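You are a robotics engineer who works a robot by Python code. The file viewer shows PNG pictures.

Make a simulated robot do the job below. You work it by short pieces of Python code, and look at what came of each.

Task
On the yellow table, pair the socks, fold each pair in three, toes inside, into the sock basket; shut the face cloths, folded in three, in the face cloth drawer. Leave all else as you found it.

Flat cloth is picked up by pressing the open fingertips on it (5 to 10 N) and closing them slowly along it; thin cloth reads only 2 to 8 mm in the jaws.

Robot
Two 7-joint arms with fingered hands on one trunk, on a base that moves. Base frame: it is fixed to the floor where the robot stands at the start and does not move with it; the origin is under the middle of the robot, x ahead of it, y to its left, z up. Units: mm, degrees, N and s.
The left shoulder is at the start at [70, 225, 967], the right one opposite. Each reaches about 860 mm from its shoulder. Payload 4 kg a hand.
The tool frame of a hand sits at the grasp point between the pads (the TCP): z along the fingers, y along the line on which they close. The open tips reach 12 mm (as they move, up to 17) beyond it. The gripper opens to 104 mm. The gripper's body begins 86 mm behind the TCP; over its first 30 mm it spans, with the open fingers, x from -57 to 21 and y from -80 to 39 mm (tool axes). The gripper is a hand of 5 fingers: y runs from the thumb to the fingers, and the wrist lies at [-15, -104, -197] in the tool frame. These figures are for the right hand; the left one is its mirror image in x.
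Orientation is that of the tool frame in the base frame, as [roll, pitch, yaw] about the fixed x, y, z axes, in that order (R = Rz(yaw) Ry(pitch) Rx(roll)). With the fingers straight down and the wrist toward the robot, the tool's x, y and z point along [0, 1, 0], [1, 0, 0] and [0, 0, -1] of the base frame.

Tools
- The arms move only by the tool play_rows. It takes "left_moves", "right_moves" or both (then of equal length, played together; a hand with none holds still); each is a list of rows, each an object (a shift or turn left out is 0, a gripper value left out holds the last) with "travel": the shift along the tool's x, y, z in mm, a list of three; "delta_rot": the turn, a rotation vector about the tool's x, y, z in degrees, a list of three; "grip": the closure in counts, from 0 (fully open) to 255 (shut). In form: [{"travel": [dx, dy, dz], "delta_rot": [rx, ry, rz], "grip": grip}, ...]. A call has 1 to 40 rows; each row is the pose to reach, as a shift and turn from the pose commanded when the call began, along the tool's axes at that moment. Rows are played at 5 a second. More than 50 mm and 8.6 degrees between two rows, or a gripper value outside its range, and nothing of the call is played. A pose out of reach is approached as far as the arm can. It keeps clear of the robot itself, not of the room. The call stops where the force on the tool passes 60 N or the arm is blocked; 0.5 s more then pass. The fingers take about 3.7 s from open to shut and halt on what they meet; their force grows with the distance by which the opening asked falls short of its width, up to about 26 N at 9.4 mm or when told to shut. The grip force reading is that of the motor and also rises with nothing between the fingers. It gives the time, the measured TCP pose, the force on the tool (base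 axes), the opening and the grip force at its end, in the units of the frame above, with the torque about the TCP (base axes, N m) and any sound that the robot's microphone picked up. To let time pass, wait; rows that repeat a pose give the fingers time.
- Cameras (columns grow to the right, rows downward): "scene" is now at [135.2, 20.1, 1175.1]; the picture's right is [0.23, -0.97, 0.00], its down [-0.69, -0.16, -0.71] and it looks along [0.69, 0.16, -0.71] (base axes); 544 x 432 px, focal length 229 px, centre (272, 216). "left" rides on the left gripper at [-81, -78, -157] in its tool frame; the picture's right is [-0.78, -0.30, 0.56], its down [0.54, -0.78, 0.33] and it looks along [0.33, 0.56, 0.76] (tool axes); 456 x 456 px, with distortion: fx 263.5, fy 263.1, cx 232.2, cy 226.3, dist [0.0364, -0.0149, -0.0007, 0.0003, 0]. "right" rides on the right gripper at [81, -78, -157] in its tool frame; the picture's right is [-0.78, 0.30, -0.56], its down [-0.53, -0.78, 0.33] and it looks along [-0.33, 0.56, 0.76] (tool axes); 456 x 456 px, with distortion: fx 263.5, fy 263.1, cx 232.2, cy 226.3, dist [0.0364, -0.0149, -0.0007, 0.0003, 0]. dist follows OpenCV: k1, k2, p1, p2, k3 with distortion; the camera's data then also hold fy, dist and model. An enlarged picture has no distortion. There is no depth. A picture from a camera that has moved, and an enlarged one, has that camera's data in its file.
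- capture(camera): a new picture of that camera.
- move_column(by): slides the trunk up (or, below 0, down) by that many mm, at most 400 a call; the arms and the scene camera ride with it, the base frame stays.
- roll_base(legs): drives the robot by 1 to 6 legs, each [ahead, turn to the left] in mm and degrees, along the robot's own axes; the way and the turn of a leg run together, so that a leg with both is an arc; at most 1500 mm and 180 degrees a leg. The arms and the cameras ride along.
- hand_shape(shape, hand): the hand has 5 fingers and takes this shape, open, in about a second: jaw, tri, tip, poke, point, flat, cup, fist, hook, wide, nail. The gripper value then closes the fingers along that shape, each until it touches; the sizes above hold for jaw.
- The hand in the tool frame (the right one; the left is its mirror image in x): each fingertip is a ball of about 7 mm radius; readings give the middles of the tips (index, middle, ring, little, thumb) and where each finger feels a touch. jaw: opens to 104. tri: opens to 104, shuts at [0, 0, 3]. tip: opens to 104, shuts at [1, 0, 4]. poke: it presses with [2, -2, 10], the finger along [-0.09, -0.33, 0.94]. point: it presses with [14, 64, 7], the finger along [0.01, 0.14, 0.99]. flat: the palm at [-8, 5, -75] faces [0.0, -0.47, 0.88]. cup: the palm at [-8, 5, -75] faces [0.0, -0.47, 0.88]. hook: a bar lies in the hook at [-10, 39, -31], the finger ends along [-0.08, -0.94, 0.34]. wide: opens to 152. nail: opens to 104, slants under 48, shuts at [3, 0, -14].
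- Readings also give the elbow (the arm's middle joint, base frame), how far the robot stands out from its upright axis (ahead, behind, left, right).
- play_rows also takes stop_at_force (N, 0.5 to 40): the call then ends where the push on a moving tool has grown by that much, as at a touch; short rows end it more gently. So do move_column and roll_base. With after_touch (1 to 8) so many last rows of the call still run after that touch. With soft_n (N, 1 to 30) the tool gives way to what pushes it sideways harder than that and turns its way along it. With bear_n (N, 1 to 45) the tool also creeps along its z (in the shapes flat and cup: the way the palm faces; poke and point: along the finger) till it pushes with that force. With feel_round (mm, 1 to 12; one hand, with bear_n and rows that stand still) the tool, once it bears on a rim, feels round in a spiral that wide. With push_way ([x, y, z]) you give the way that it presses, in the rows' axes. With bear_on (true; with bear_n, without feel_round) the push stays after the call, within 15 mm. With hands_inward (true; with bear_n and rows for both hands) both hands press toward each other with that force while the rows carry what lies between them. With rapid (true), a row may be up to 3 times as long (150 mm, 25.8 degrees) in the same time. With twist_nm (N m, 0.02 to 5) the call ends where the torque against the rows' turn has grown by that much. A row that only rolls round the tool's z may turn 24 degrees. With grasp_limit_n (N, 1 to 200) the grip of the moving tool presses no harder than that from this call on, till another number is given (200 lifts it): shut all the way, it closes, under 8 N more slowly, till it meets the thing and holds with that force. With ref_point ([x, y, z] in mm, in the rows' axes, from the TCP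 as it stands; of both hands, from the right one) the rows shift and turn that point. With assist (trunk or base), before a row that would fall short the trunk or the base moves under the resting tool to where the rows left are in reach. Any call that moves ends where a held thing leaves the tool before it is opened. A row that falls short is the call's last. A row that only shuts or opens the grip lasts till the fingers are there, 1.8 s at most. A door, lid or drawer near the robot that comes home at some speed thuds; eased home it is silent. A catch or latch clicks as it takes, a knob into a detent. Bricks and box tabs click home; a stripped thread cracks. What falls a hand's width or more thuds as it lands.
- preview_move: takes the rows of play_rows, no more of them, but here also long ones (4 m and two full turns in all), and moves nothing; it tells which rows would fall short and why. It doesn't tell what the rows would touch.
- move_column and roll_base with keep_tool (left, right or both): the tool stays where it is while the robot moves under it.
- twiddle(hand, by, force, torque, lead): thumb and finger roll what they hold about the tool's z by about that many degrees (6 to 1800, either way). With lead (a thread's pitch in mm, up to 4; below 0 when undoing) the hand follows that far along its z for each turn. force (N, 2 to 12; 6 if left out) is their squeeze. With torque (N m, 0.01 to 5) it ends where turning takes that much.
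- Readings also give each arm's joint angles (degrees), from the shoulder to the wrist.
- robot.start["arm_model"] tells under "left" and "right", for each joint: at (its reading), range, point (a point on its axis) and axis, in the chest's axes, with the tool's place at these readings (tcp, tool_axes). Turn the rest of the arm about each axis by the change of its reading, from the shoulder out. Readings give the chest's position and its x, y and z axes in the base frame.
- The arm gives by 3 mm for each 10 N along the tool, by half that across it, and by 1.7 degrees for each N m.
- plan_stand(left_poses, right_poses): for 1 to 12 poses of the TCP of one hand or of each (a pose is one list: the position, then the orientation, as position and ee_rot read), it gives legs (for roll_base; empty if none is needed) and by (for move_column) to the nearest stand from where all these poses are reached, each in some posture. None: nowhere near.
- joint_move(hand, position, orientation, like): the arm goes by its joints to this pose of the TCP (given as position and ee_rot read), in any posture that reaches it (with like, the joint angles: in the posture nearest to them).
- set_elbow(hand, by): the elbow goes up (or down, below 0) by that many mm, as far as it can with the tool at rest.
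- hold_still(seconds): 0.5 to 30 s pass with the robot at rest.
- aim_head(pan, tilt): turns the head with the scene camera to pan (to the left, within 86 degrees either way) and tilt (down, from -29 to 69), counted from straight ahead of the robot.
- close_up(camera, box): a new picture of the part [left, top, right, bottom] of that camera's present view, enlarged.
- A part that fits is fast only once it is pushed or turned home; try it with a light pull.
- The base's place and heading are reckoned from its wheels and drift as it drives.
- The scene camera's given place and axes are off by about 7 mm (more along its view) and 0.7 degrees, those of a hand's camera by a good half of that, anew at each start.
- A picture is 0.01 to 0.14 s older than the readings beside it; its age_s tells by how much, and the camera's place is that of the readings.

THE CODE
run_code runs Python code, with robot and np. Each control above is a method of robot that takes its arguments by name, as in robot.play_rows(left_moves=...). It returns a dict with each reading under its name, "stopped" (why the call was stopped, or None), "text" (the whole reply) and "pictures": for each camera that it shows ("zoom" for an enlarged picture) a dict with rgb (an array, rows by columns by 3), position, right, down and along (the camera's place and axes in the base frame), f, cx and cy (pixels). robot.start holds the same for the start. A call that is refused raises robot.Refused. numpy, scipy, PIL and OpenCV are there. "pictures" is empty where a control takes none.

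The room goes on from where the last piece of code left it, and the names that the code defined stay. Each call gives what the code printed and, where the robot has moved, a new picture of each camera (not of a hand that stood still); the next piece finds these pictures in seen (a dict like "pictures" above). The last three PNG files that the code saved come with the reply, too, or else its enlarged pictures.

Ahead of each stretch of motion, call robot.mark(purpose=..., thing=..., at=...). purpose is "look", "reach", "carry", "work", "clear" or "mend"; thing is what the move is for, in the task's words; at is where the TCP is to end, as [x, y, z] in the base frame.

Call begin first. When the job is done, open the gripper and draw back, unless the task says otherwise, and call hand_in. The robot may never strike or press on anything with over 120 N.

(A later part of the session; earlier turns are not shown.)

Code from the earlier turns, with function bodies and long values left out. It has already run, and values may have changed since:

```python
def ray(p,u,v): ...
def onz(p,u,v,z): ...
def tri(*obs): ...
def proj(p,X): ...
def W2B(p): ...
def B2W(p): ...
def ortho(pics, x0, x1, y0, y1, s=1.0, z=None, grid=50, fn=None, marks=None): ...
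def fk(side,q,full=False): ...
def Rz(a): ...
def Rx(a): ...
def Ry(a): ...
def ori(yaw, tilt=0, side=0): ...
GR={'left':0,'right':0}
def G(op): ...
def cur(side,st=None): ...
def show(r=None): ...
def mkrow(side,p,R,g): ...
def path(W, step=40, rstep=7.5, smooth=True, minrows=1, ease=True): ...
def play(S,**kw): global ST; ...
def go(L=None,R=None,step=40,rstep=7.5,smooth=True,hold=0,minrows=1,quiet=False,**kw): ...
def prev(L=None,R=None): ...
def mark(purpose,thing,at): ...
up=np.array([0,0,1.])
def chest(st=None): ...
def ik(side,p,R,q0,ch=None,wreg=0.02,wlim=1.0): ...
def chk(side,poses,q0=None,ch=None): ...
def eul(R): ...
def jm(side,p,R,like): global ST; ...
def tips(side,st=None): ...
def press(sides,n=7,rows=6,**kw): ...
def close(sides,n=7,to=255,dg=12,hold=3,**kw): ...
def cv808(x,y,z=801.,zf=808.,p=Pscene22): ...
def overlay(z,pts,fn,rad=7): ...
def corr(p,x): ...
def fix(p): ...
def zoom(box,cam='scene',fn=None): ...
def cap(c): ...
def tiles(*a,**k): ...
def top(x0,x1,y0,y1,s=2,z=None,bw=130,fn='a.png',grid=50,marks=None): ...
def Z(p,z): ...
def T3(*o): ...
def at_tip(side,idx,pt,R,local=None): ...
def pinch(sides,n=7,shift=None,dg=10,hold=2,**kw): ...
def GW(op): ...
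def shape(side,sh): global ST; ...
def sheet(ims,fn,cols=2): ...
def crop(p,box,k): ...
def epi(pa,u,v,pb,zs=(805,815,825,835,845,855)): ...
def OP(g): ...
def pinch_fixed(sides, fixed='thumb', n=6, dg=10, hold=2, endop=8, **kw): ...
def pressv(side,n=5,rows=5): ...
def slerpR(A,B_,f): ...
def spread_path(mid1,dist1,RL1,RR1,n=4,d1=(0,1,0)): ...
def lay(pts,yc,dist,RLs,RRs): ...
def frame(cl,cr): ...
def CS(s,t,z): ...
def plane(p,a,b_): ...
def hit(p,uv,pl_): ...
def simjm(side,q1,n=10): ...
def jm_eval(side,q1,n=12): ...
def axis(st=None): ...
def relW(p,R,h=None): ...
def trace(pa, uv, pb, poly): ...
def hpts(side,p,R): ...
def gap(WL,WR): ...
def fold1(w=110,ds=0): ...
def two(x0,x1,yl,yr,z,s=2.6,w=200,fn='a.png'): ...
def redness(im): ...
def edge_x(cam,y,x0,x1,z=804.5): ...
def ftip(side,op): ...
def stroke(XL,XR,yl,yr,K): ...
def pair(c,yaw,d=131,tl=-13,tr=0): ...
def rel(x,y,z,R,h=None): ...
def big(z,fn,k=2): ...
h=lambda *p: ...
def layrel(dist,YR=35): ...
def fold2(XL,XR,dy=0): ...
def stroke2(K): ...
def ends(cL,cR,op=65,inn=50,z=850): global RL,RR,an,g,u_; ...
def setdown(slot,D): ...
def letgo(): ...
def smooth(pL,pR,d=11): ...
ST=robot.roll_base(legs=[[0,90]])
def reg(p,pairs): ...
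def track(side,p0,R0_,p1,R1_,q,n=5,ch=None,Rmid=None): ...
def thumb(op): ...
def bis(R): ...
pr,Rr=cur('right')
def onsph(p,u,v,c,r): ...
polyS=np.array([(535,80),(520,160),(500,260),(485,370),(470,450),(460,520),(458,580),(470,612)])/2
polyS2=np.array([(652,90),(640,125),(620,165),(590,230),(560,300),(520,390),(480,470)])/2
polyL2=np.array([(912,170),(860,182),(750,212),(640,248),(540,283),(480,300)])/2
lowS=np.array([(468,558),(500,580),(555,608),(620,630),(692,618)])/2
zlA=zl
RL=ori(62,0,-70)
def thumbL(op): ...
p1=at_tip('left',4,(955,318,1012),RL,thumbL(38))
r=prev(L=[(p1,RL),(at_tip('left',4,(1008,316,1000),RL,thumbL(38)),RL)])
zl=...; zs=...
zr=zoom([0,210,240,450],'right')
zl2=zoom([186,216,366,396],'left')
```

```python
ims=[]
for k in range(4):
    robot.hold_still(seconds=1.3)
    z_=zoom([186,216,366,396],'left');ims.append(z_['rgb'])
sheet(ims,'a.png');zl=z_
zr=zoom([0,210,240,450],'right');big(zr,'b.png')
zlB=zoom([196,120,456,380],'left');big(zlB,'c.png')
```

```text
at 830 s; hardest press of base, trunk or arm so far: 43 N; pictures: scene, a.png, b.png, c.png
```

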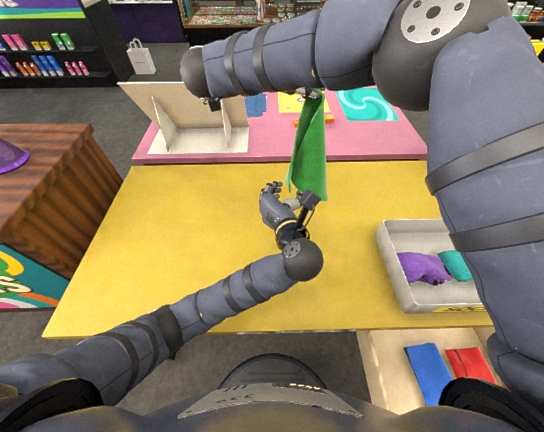

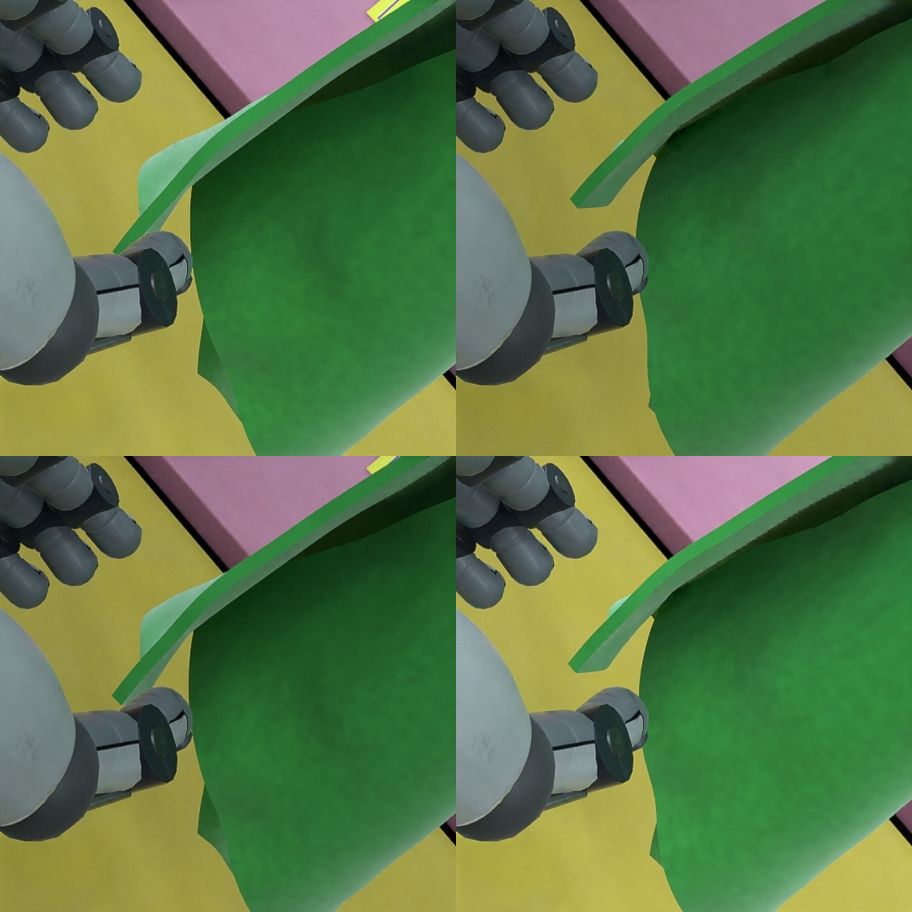

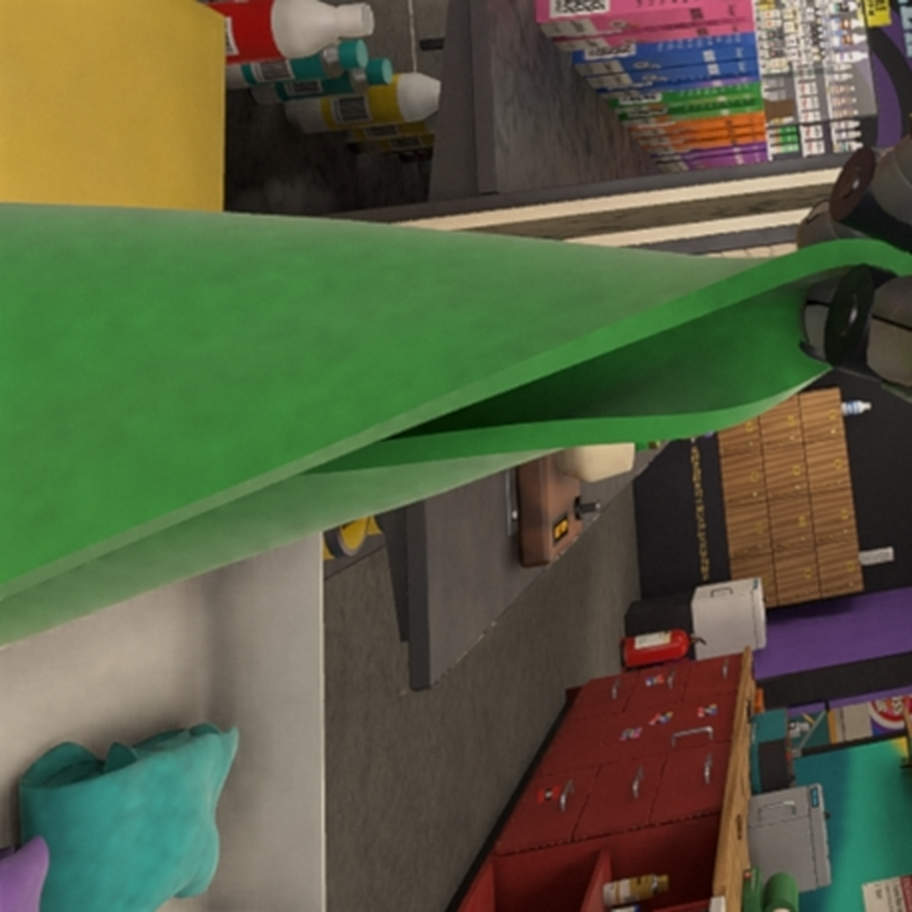

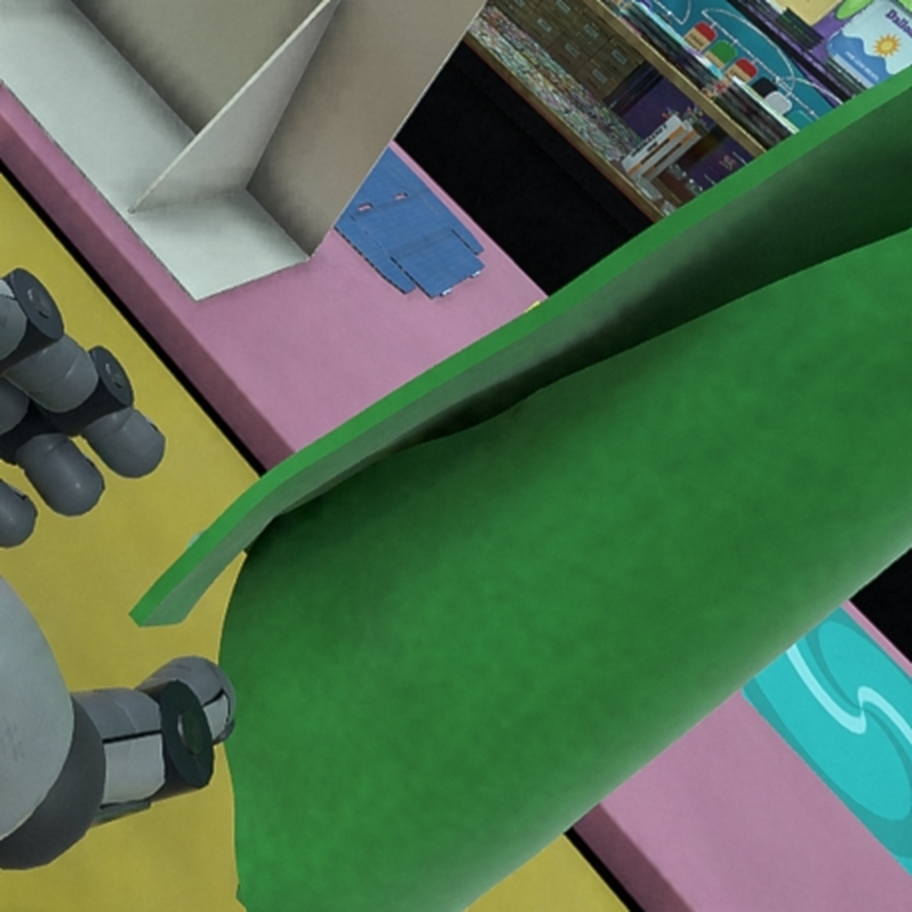

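```python
polyL=np.array([(912,78),(780,158),(650,240),(520,325),(400,395),(280,472),(210,535),(138,618)])/2
for uv in [(300,470),(150,533),(2,590)]:
    print(trace(zr,np.array(uv)/2,zlB,polyL))
for z in (965,970,975): print(B2W(onz(zlB,138/2,618/2,z)))
p2=at_tip('left',4,(1011,314,991),RL,thumbL(44));print(p2)
go(L=[(p2,RL,G(44))],step=16,hold=2)
zl=zoom([170,200,350,380],'left');big(zl,'a.png');print(tips('left'))
a=cap('scene');u0=proj(a,W2B([1010,325,1000]))[0][0]
zs=zoom([int(u0[0]-45),int(u0[1]-40),int(u0[0]+45),int(u0[1]+32)],'scene');big(zs,'b.png')
```

```text
(0.4, array([1034.5,  322.1, 1119.2]), array([351.9, 103. ]))
(0.4, array([1029.4,  324.7, 1100.6]), array([304.8, 133.2]))
(0.4, array([1025.4,  326.8, 1083.3]), array([264.5, 159.6]))
[1000.8  331.9  965. ]
[995.8 331.9 970. ]
[990.9 331.8 975. ]
[1022.8  341.2  991.9]
t 831.3 stopped: None
  left [1022.6  341.2  991.2] yaw 62 z [0.83, -0.44, -0.34] F [ 0.1  0.2 -3. ] open 44.4 gf 0.1 q [30, 1, -60, 101, -43, -88, 142]
  right [1055.3  292.3 1208.1] yaw -55 z [-0.08, -0.86, -0.5] F [-2.1 -1.2  1.2] open 0.0 gf 14.0 q [118, -12, -125, 62, 63, -116, 65]
[[1040.4  364.8  995.3]
 [1036.2  366.7  980.1]
 [1027.2  371.6  965.2]
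 [1014.9  380.5  955. ]
 [1010.5  312.6  990.4]]
at 832 s; hardest press of base, trunk or arm so far: 43 N; pictures: scene, left, a.png, b.png
```

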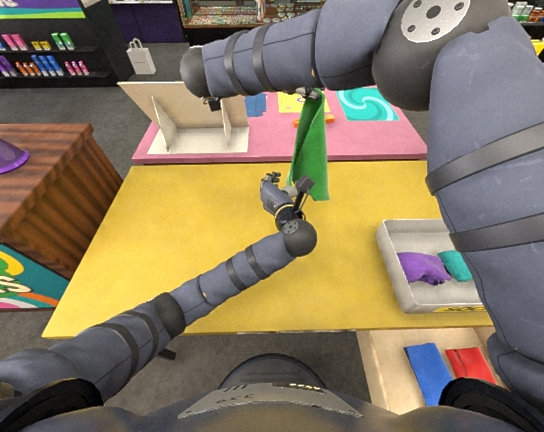

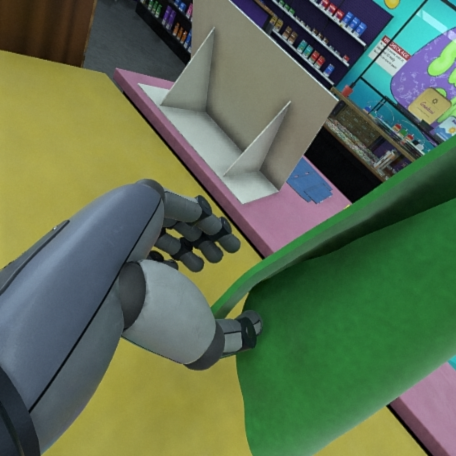

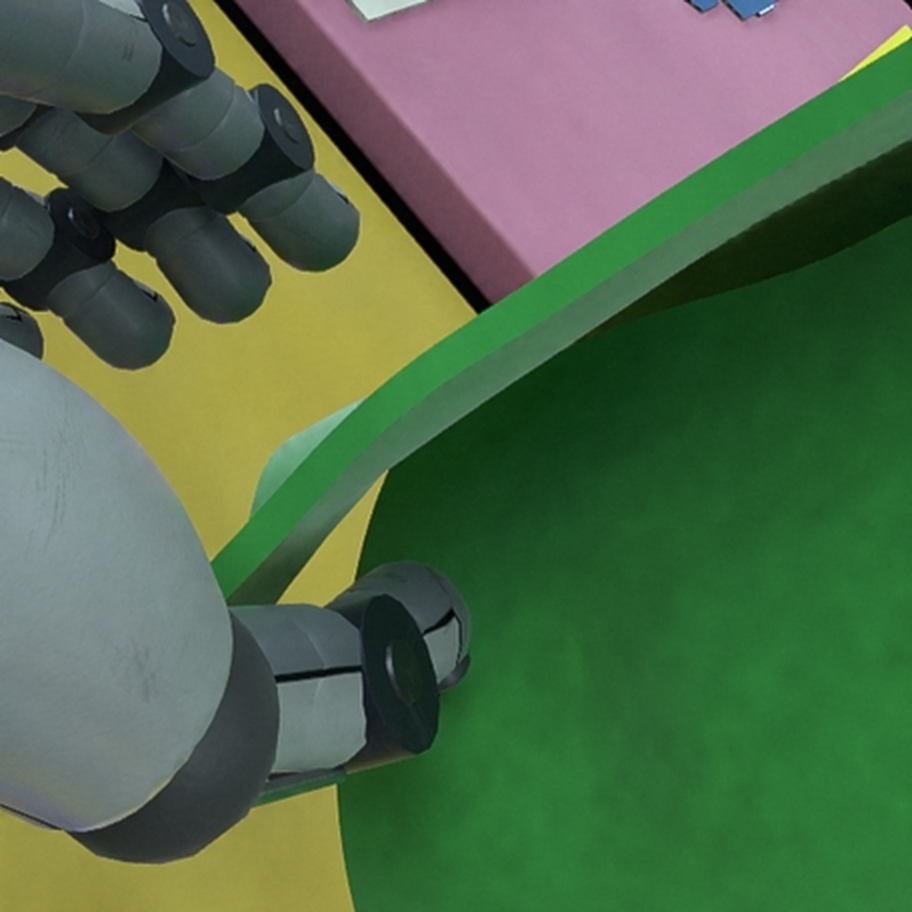

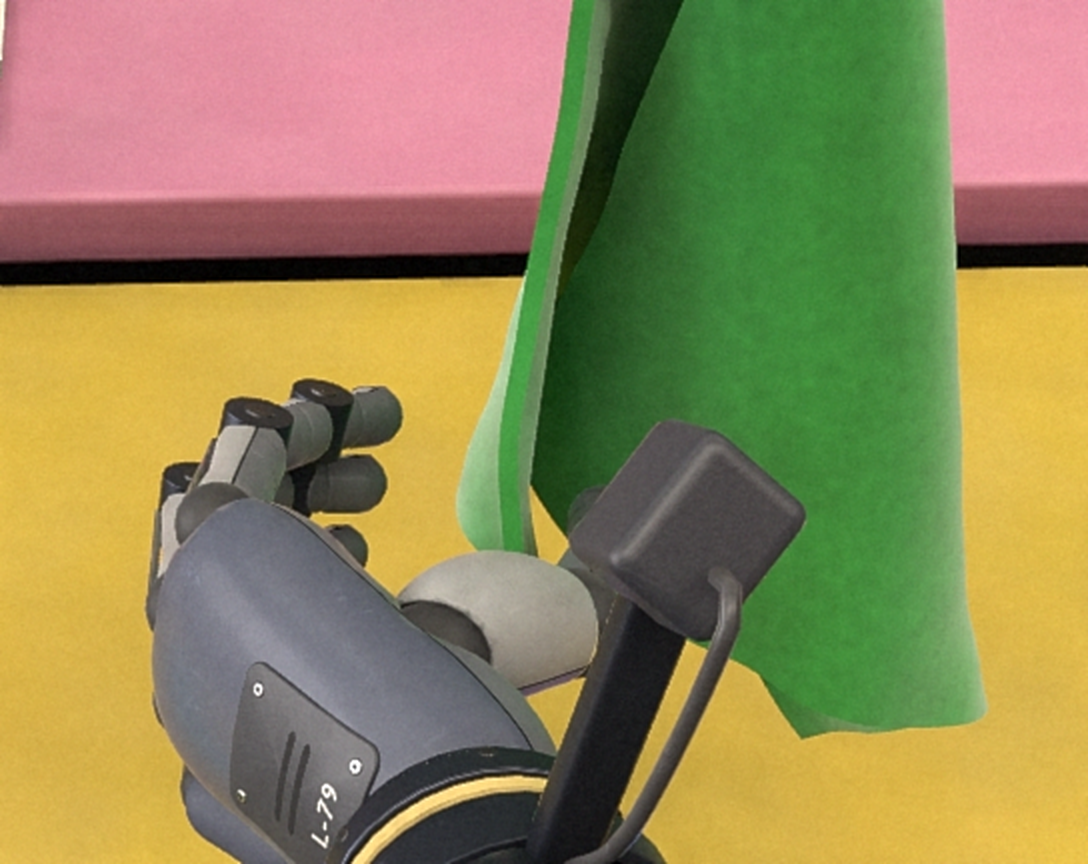

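```python
S=[];t0_=tips('left')[4]
gs=list(np.linspace(GR['left'],255,11)[1:])+[255]*2
for i,g_ in enumerate(gs):
    f=min(1,(i+1)/7);op=min(44,max(OP(g_)+2,5))
    S.append((at_tip('left',4,t0_+(np.array([1018,323,991])-t0_)*f,RL,thumbL(op)),RL,g_))
r=play({'left':S},grasp_limit_n=14);show(r)
for s in ('left','right'):
    f=np.array(ST[s+'_fingertips']);print(s,np.linalg.norm(f[0]-f[4]),np.linalg.norm(f[1]-f[4]))
print(np.linalg.norm(cur('left')[0]-cur('right')[0]))
zl=zoom([170,200,350,380],'left');big(zl,'a.png');print(tips('left'))
```

```text
t 836.0 stopped: None
  left [1020.4  332.9  992.4] yaw 62 z [0.83, -0.44, -0.34] F [ 0.1  0.3 -1.1] open 6.6 gf 13.7 q [30, 0, -60, 100, -43, -88, 142]
  right [1055.3  292.2 1208.1] yaw -55 z [-0.08, -0.86, -0.5] F [-2.1 -1.1  1.2] open 0.0 gf 13.9 q [118, -12, -125, 62, 63, -116, 65]
left 14.162979912433682 16.01686611044745
right 13.026511428621248 15.93674998235211
222.25278400955966
[[1030.2  338.8  996.6]
 [1023.6  342.3  981.8]
 [1015.   342.9  965.7]
 [1001.5  353.3  955.4]
 [1020.   330.3  991.8]]
at 836 s; hardest press of base, trunk or arm so far: 43 N; pictures: scene, left, a.png
```

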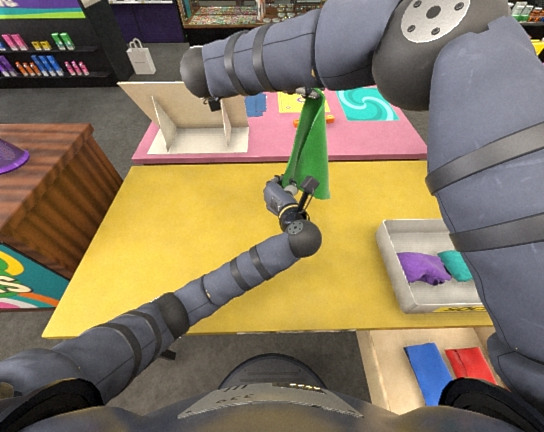

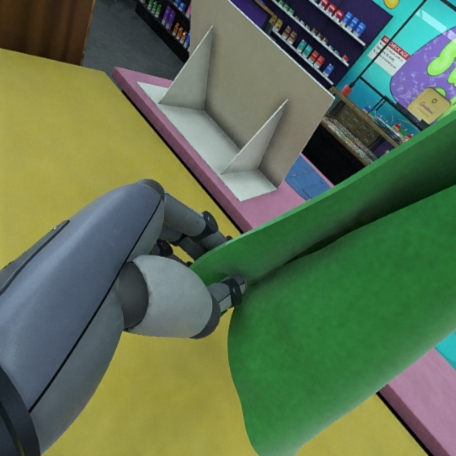

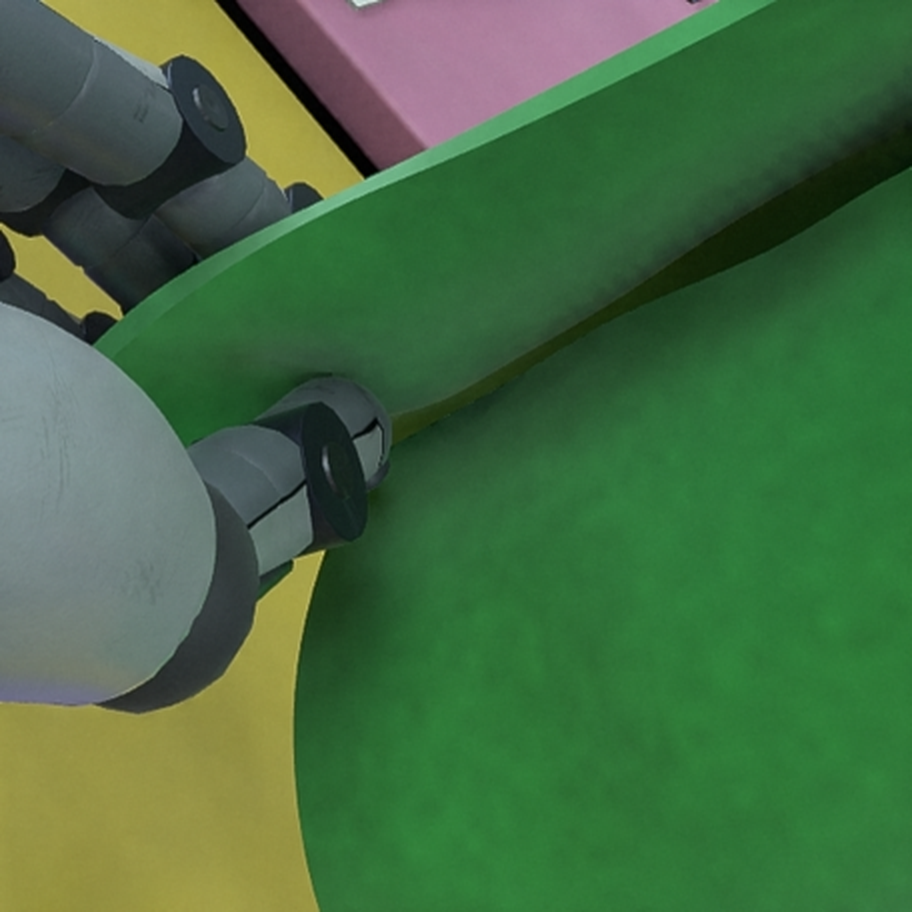

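```python
a_,h_=axis()
mid,_=rel(614,35,1090,np.eye(3)); RL1,RR1=ori(h_-6,28),ori(h_+6,28)
WL,WR=spread_path(mid,220,RL1,RR1,d1=Rz(h_)@[0,1,0])
gap(WL,WR);r=prev(WL,WR)
if 'every row' in r['text']:
    mark('work','green face cloth',mid)
    r=go(L=WL,R=WR,step=28,hold=2)
    for s in ('left','right'):
        f=np.array(ST[s+'_fingertips']);print(s,np.linalg.norm(f[0]-f[4]),np.linalg.norm(f[1]-f[4]))
    ps=cap('scene');uv,_=proj(ps,[W2B([1056,417,1000])]);u0,v0=uv[0]
    z=zoom([int(u0-90),int(v0-72),int(u0+90),int(v0+72)],'scene');big(z,'c.png',2)
```

```text
gap,dist [(142, 223), (128, 222), (113, 222), (100, 222), (87, 221), (71, 221), (47, 221), (25, 220), (10, 220), (9, 221), (18, 222), (31, 221), (39, 220)]
every row is in reach
left fingertips at the last pose, as now bent (base frame): [[835.0, 849.0, 1092.0], [830.0, 865.0, 1093.0], [823.0, 881.0, 1093.0], [816.0, 893.0, 1105.0], [821.0, 852.0, 1088.0]]
right fingertips at the last pose, as now bent (base frame): [[892.0, 650.0, 1088.0], [899.0, 633.0, 1087.0], [900.0, 617.0, 1090.0], [903.0, 601.0, 1101.0], [885.0, 639.0, 1083.0]]
t 840.4 stopped: None
  left [1061.2  526.7 1090.1] yaw -8 z [0.47, -0.06, -0.88] F [-1.8  0.4  1.1] open 5.1 gf 14.1 q [63, 44, -58, 118, 23, -74, 58]
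  right [1052.5  307.3 1089.9] yaw 4 z [0.47, 0.03, -0.88] F [-1.  -0.3  0.1] open 0.0 gf 13.9 q [106, 35, -109, 115, 30, -68, 95]
left 15.427248620541512 16.082599292402953
right 13.35514881983724 16.138463371709214
at 841 s; hardest press of base, trunk or arm so far: 43 N; pictures: scene, right, left, c.png
```

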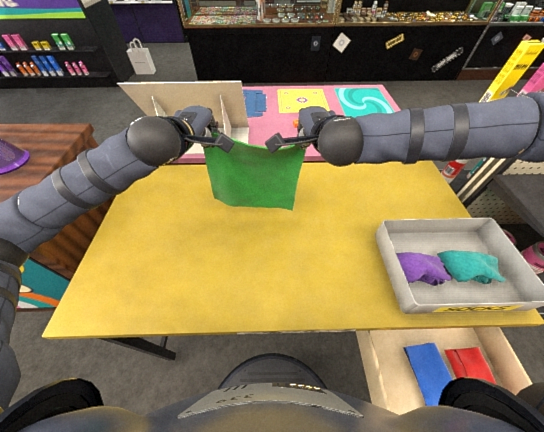

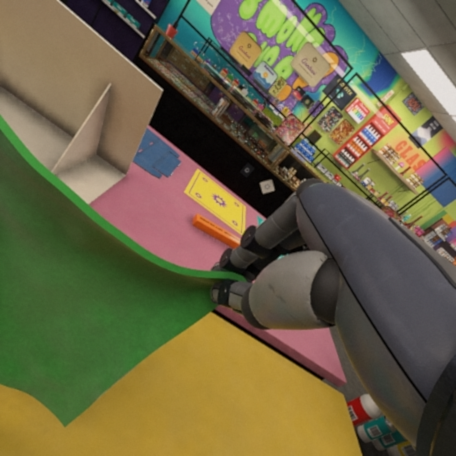

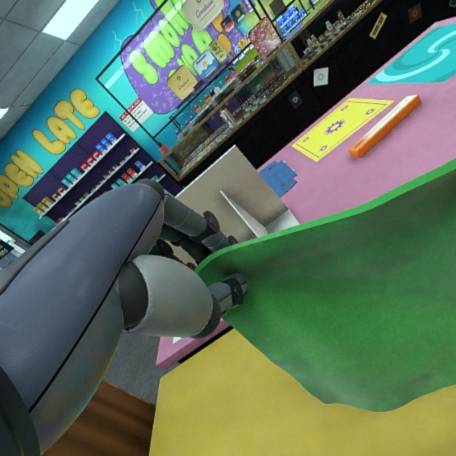

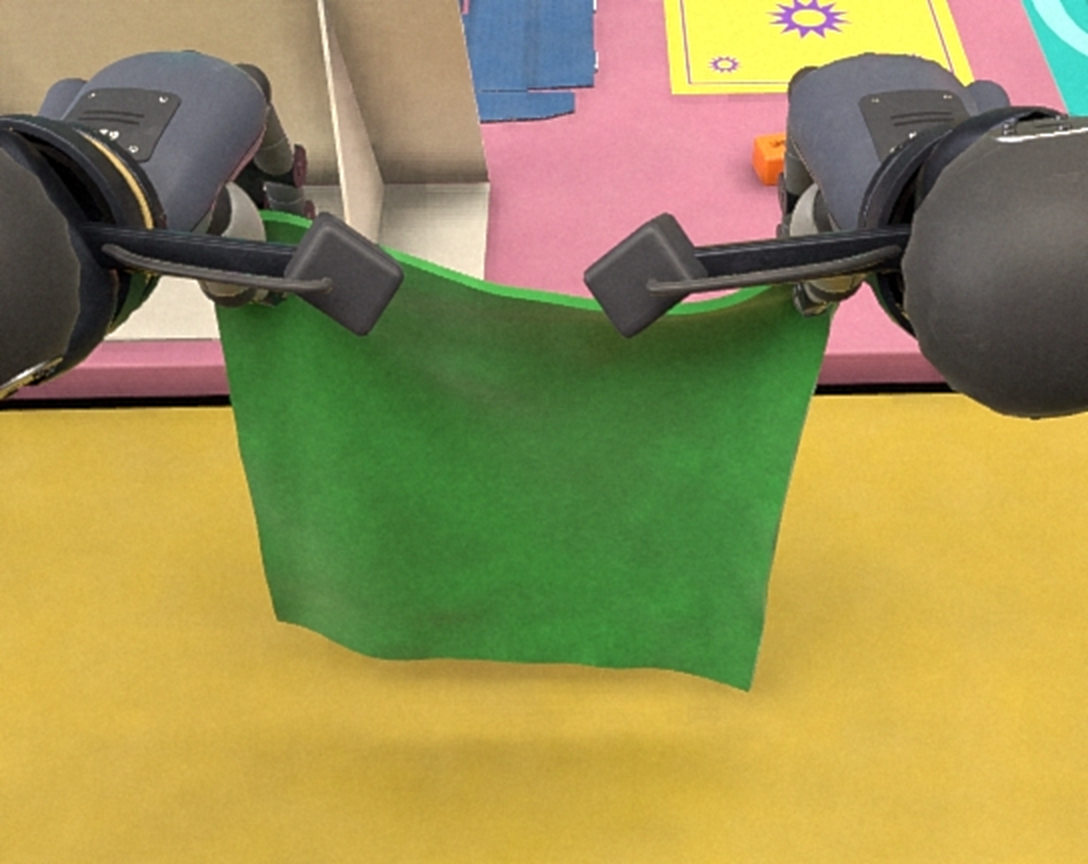

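```python
WL,WR=layrel(226)
gap(WL,WR);r=prev(WL,WR)
if 'every row' in r['text']:
    mark('work','green face cloth',(WL[-1][0]+WR[-1][0])/2)
    r=go(L=WL,R=WR,step=28)
    for s in ('left','right'):
        f=np.array(ST[s+'_fingertips']);print(s,np.linalg.norm(f[0]-f[4]),np.linalg.norm(f[1]-f[4]))
    T=top(780,1140,230,590,s=2.4,z=804)
    two(780,1120,520,310,804,s=2.6,w=200,fn='b.png')
```

```text
gap,dist [(41, 224), (43, 226), (41, 226), (40, 226), (40, 226), (39, 226), (38, 226), (37, 226), (37, 226), (35, 226), (35, 226)]
every row is in reach
left fingertips at the last pose, as now bent (base frame): [[618.0, 782.0, 841.0], [611.0, 798.0, 842.0], [604.0, 815.0, 842.0], [596.0, 827.0, 854.0], [604.0, 785.0, 838.0]]
right fingertips at the last pose, as now bent (base frame): [[680.0, 577.0, 838.0], [686.0, 560.0, 837.0], [686.0, 544.0, 839.0], [688.0, 528.0, 851.0], [673.0, 568.0, 833.0]]
t 845.4 stopped: None
  left [834.4 537.2 840. ] yaw -6 z [0.5, -0.05, -0.86] F [ 0.1 -1.4  1.4] open 5.3 gf 13.9 q [16, 53, -79, 133, -43, -74, 90]
  right [827.8 310.1 839.4] yaw 2 z [0.5, 0.02, -0.87] F [-1.   1.2  0. ] open 0.0 gf 13.9 q [53, 34, -119, 129, -30, -100, 108]
left 15.427248620541512 16.089126763127947
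right 13.35514881983724 16.273598249926167
at 845 s; hardest press of base, trunk or arm so far: 43 N; pictures: scene, right, left, a.png, b.png
```

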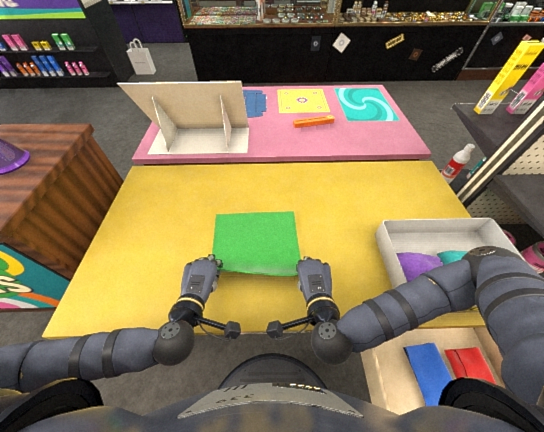

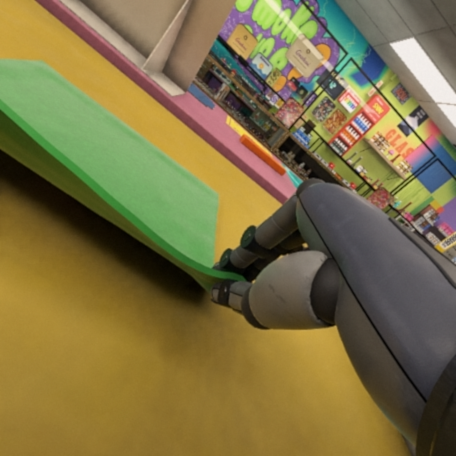

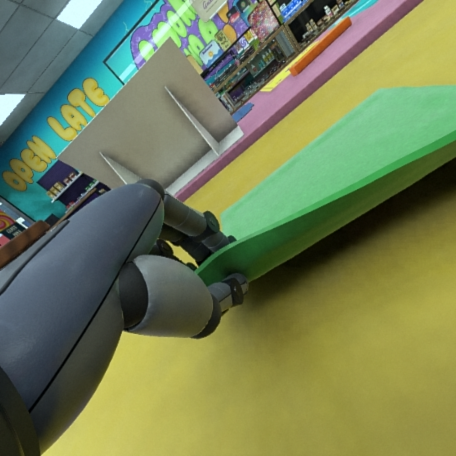

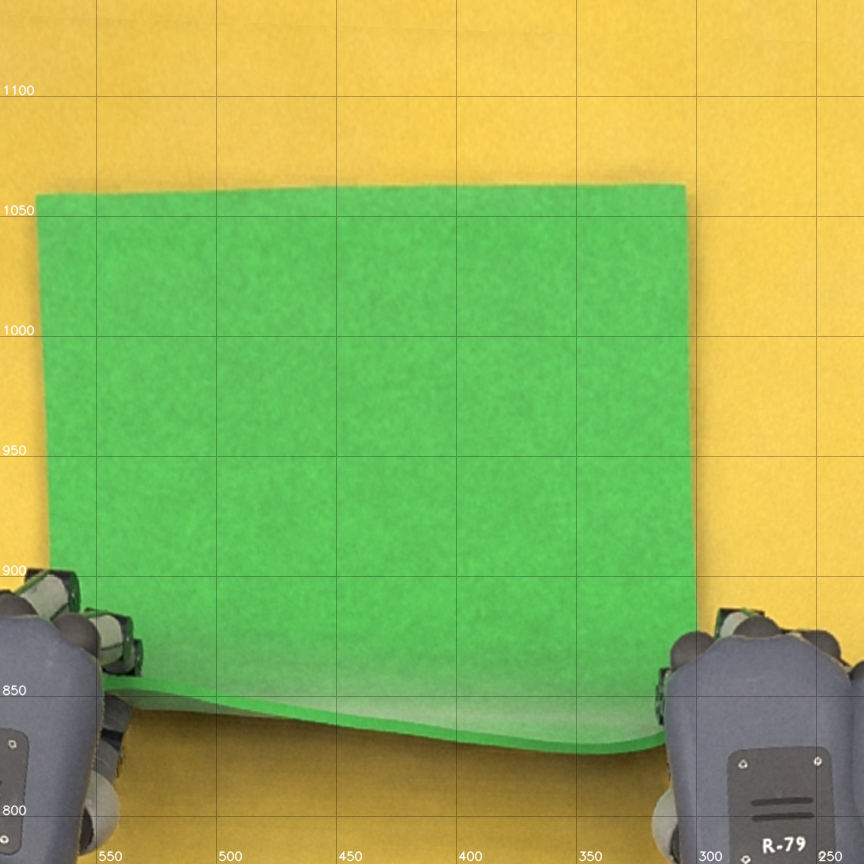

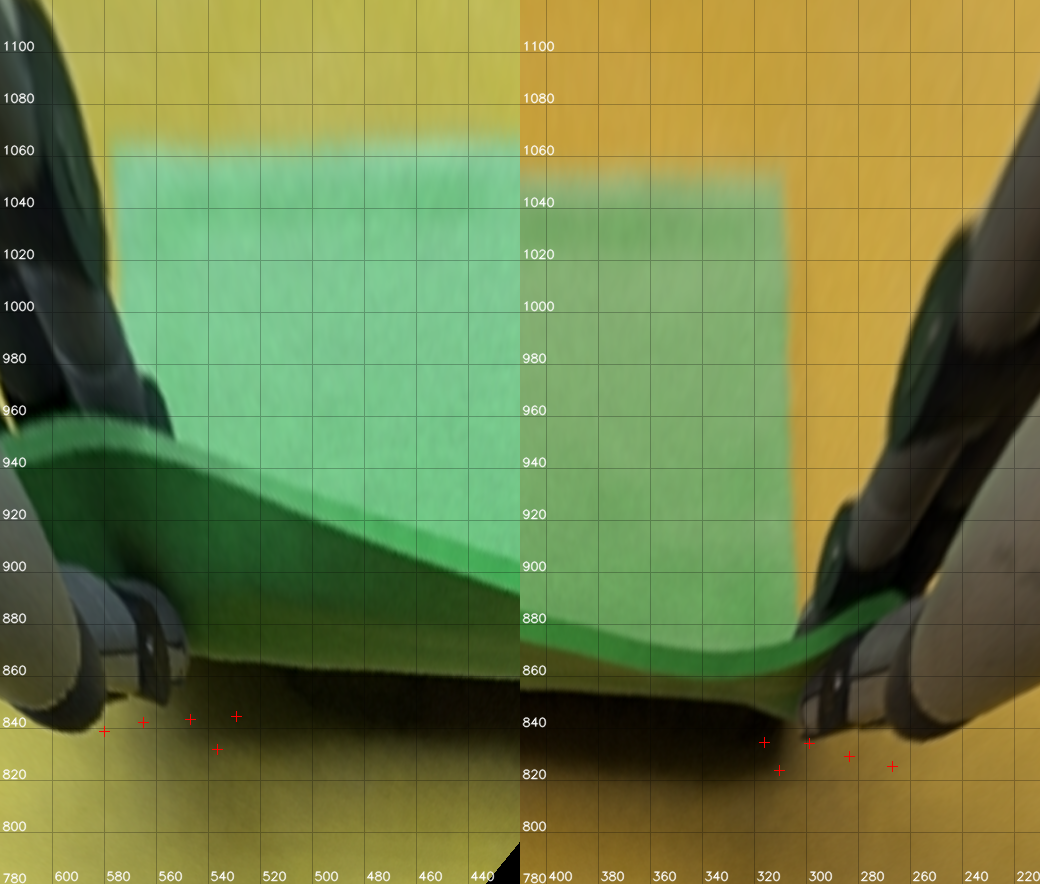

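```python
Pf,e1,e2,ang=frame((1058,575),(1063,305));print(Pf,ang)
pl,_=cur('left');pr,_=cur('right');m=(pl+pr)/2;print((Pf-m)@e1,(m-Pf)@e2,(pl-Pf)@e2,(pr-Pf)@e2,(Pf-pl)@e1,(Pf-pr)@e1)
tL,tR=(pl-Pf)@e2+2,(pr-Pf)@e2+1
K=[(228,862,8),(187,877,-8),(147,864,-22),(133,836,-32)]
WL=[(CS(s+d,tL,z),ori(ang-3,t,-6)) for (s,z,t),d in zip(K,(0,3,6,8))];WR=[(CS(s+d,tR,z),ori(ang+3,t,6)) for (s,z,t),d in zip(K,(5,2,-2,-5))]
gap(WL,WR);r=prev(L=WL,R=WR)
if 'every row' in r['text']:
    mark('work','green face cloth',CS(133,0,836))
    go(L=WL,R=WR,step=16,rstep=5.5,hold=1)
    T=top(780,1140,230,590,s=2.4,z=806,fn='a.png')
    sheet([zoom([150,150,410,410],'left')['rgb'],zoom([50,150,310,410],'right')['rgb']],'b.png')
```

```text
[1060.5  440.     0. ] 1.0609116902642277
229.6901140209544 -12.085898984792932 101.41092567156817 -125.58272364115402 224.29745299663355 235.0827750452753
gap,dist [(40, 227), (47, 228), (54, 228), (60, 228), (58, 228), (56, 228), (54, 228), (51, 228), (49, 228), (49, 228)]
every row is in reach
left fingertips at the last pose, as now bent (base frame): [[692.0, 813.0, 828.0], [685.0, 829.0, 829.0], [677.0, 845.0, 831.0], [680.0, 862.0, 839.0], [681.0, 816.0, 837.0]]
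right fingertips at the last pose, as now bent (base frame): [[775.0, 615.0, 830.0], [781.0, 598.0, 829.0], [786.0, 583.0, 834.0], [799.0, 570.0, 842.0], [769.0, 605.0, 837.0]]
t 848.7 stopped: None
  left [917.7 540.9 835.7] yaw 1 z [-0.53, -0.09, -0.84] F [ 1.   0.4 -0.1] open 5.3 gf 14.3 q [48, 39, -62, 99, 58, -87, 54]
  right [935.1 313.3 836.7] yaw 1 z [-0.53, 0.07, -0.85] F [0.6 0.2 1.6] open 0.0 gf 14.2 q [75, 29, -97, 89, 74, -69, 61]
at 849 s; hardest press of base, trunk or arm so far: 43 N; pictures: scene, right, left, a.png, b.png
```

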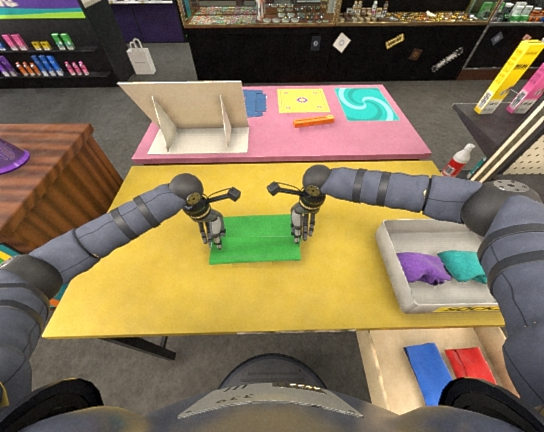

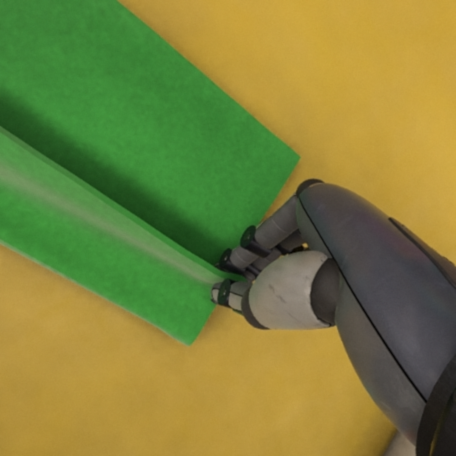

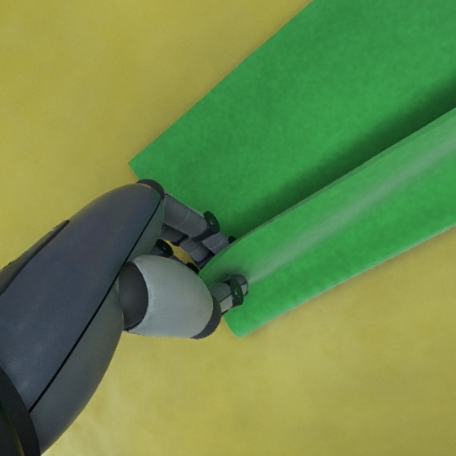

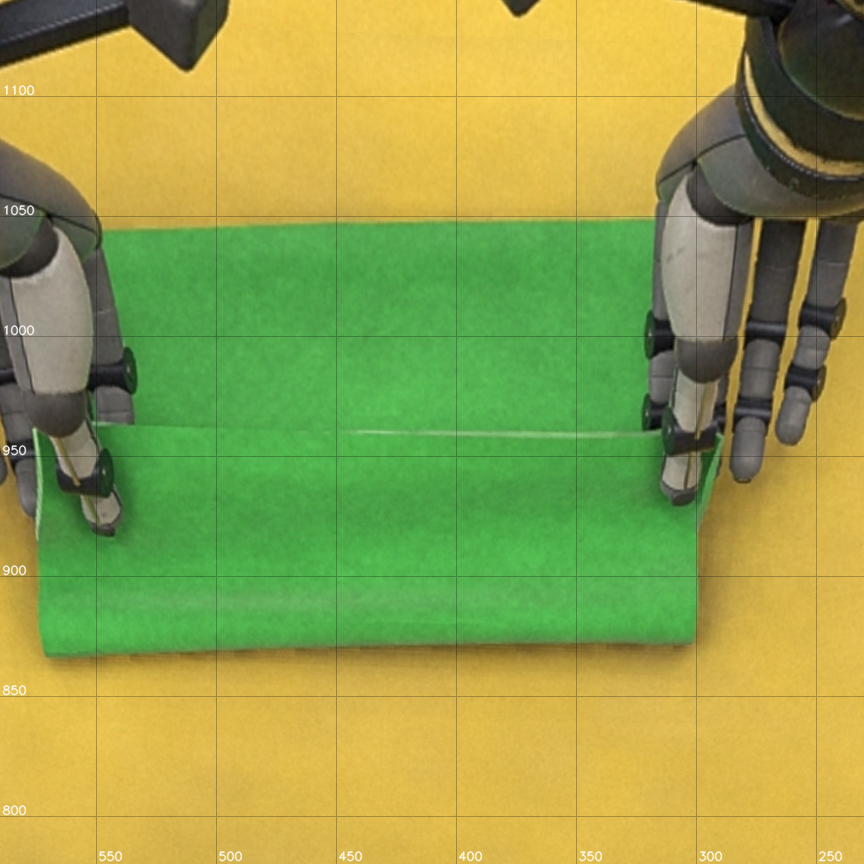

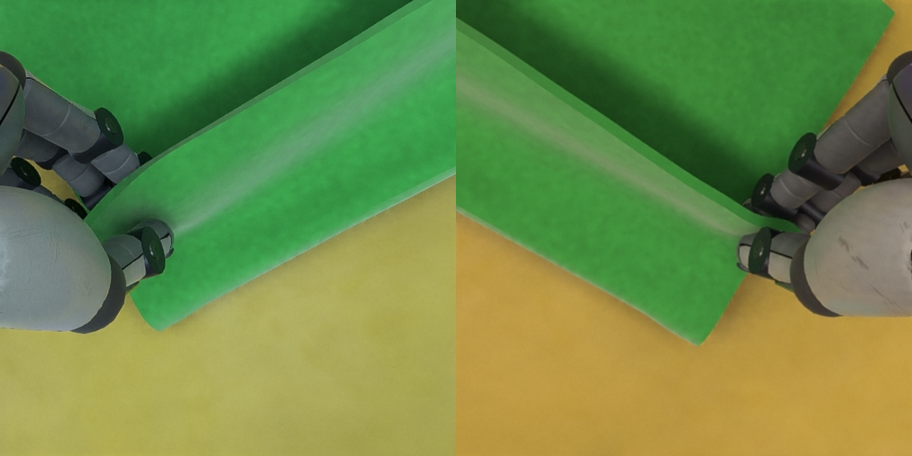

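```python
pl,Rl=cur('left');pr,Rr=cur('right');g=G(40)
print('far corners',B2W(onz(seen['left'],129,163,804.5)),B2W(onz(seen['right'],299,158,804.5)))
print('fold corners',B2W(onz(seen['left'],241,337,808)),B2W(onz(seen['right'],190,345,808)))
Pf,e1,e2,ang=frame((1044,573),(1049,303))
RL=ori(ang,1.5,-3);RR=ori(ang,1.5,3)
mark('reach','green face cloth far edge',CS(31,0,816))
WL=[(pl,Rl,255),(pl+17*e1+2*up,Rl,G(28)),(pl+48*e1+26*up,ori(ang,-14,-4),g),(CS(46,108,858),ori(ang,-2,-3),g),(CS(31,108,840),RL,g)]
WR=[(pr,Rr,255),(pr+15*e1+2*up,Rr,G(28)),(pr+40*e1+28*up,ori(ang,-14,4),g),(CS(46,-108,858),ori(ang,-2,3),g),(CS(31,-108,840),RR,g)]
gap(WL,WR);r=prev(L=WL,R=WR)
if 'every row' in r['text']:
    go(L=WL,R=WR,step=16,rstep=6)
    two(840,1080,525,355,804.5)
    for s_ in ('left','right'):
        t=tips(s_);print(s_,t[[0,1,4]],[edge_x(s_,y,1020,1056) for y in t[:2,1]])
```

```text
far corners [1048.8  581.1  804.5] [1049.9  308.9  804.5]
fold corners [867.7 574.  808. ] [868.2 298.3 808. ]
gap,dist [(49, 228), (49, 228), (49, 228), (49, 228), (49, 228), (48, 228), (44, 228), (39, 228), (30, 222), (21, 216), (21, 216)]
every row is in reach
left fingertips at the last pose, as now bent (base frame): [[784.0, 851.0, 836.0], [776.0, 866.0, 837.0], [767.0, 882.0, 838.0], [763.0, 897.0, 850.0], [769.0, 852.0, 839.0]]
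right fingertips at the last pose, as now bent (base frame): [[851.0, 659.0, 835.0], [855.0, 641.0, 835.0], [858.0, 626.0, 838.0], [865.0, 611.0, 850.0], [841.0, 648.0, 836.0]]
t 852.3 stopped: None
  left [1013.9  545.7  839.8] yaw 1 z [0.02, -0.05, -1.0] F [-1.1  0.7  1.1] open 39.0 gf 0.1 q [46, 40, -65, 103, 25, -69, 64]
  right [1017.7  329.1  840. ] yaw 1 z [0.03, 0.05, -1.0] F [-0.6 -0.3 -0.1] open 39.2 gf 0.0 q [73, 28, -101, 96, 32, -62, 86]
left [[1041.   539.9  836.4]
 [1041.2  556.1  835.7]
 [ 985.9  545.5  835.3]] [np.float64(1046.0), np.float64(1045.5)]
right [[1044.8  335.9  836.7]
 [1044.5  319.3  836.6]
 [ 989.1  329.3  836.2]] [np.float64(1048.0), np.float64(1048.5)]
at 852 s; hardest press of base, trunk or arm so far: 43 N; pictures: scene, right, left, a.png
```

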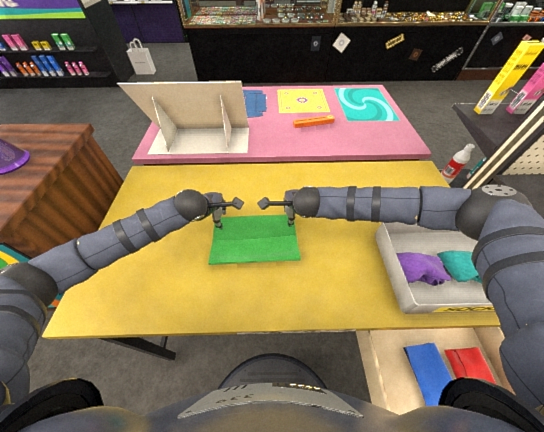

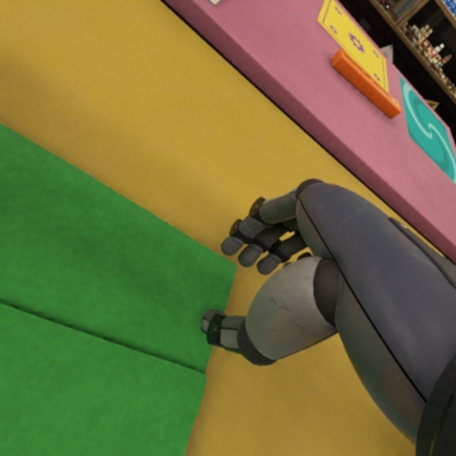

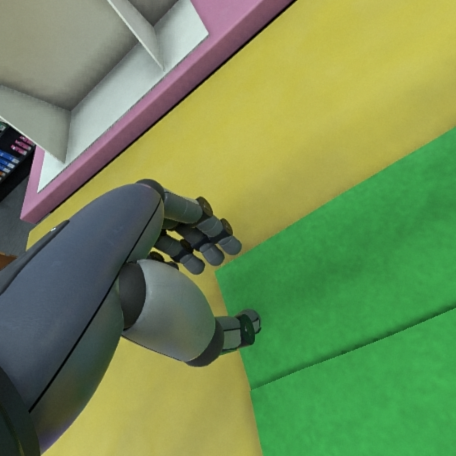

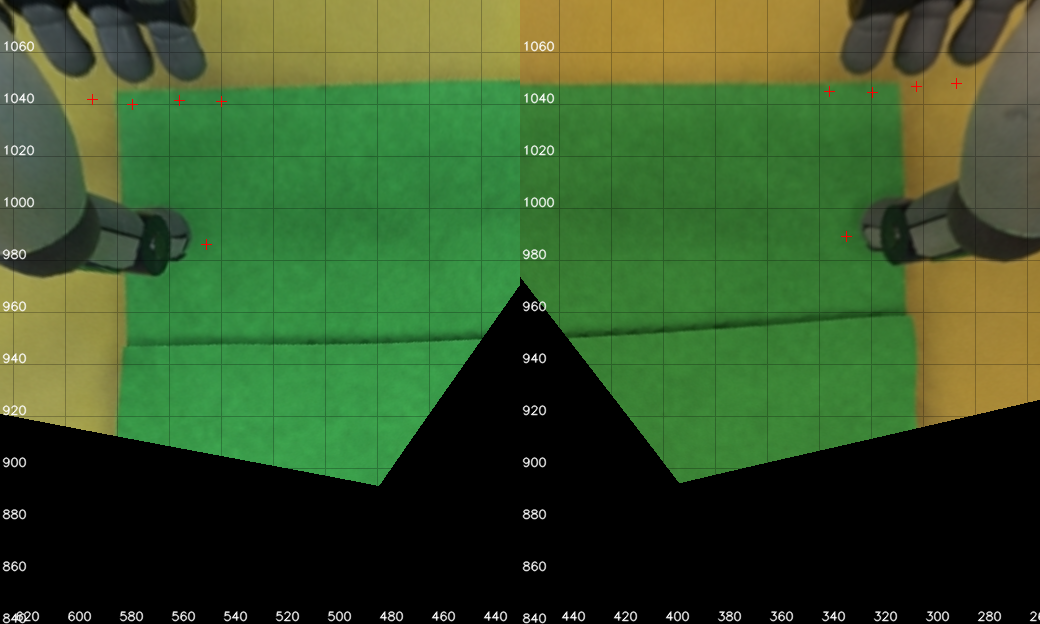

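```python
g=G(42);pL=np.array([1013,552,818.]);pR=np.array([1015.3,335,818.])
go(L=[(pL,RL,g)],R=[(pR,RR,g)],step=12,quiet=True)
r=press(['left','right'],n=8,rows=4);print(tips('left')[[0,1,4]],tips('right')[[0,1,4]])
r=pinch(['left','right'],n=8,grasp_limit_n=16,hold=1)
sheet([zoom([170,200,310,340],'left')['rgb'],zoom([150,200,290,340],'right')['rgb']],'a.png')
T=top(820,1120,260,620,s=2,z=807,fn='c.png',marks=np.vstack([tips('left')[[0,4]],tips('right')[[0,4]]]))
```

```text
t 854.7 stopped: None
  left [1012.8  551.9  814.6] yaw 1 z [0.03, -0.05, -1.0] F [-0.4  1.8  8.6] open 41.9 gf 0.1 q [43, 40, -65, 100, 22, -65, 65]
  right [1015.5  335.1  814.5] yaw 1 z [0.02, 0.05, -1.0] F [-2.5 -1.2  8.4] open 42.6 gf 0.2 q [70, 26, -101, 92, 30, -60, 86]
[[1041.   546.2  812.2]
 [1041.   563.4  810.8]
 [ 984.4  550.6  810.7]] [[1044.   341.9  811.9]
 [1042.7  324.8  810.7]
 [ 986.6  335.   809.9]]
t 859.8 stopped: None
  left [1013.5  550.8  813. ] yaw 1 z [0.04, -0.05, -1.0] F [ 1.5 -1.6  9.5] open 10.9 gf 15.9 q [43, 40, -65, 100, 21, -65, 65]
  right [1015.9  336.   813.2] yaw 1 z [0.03, 0.05, -1.0] F [0.9 1.9 7.7] open 12.0 gf 15.7 q [70, 26, -101, 92, 30, -60, 87]
at 860 s; hardest press of base, trunk or arm so far: 43 N; pictures: scene, right, left, a.png, c.png
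```

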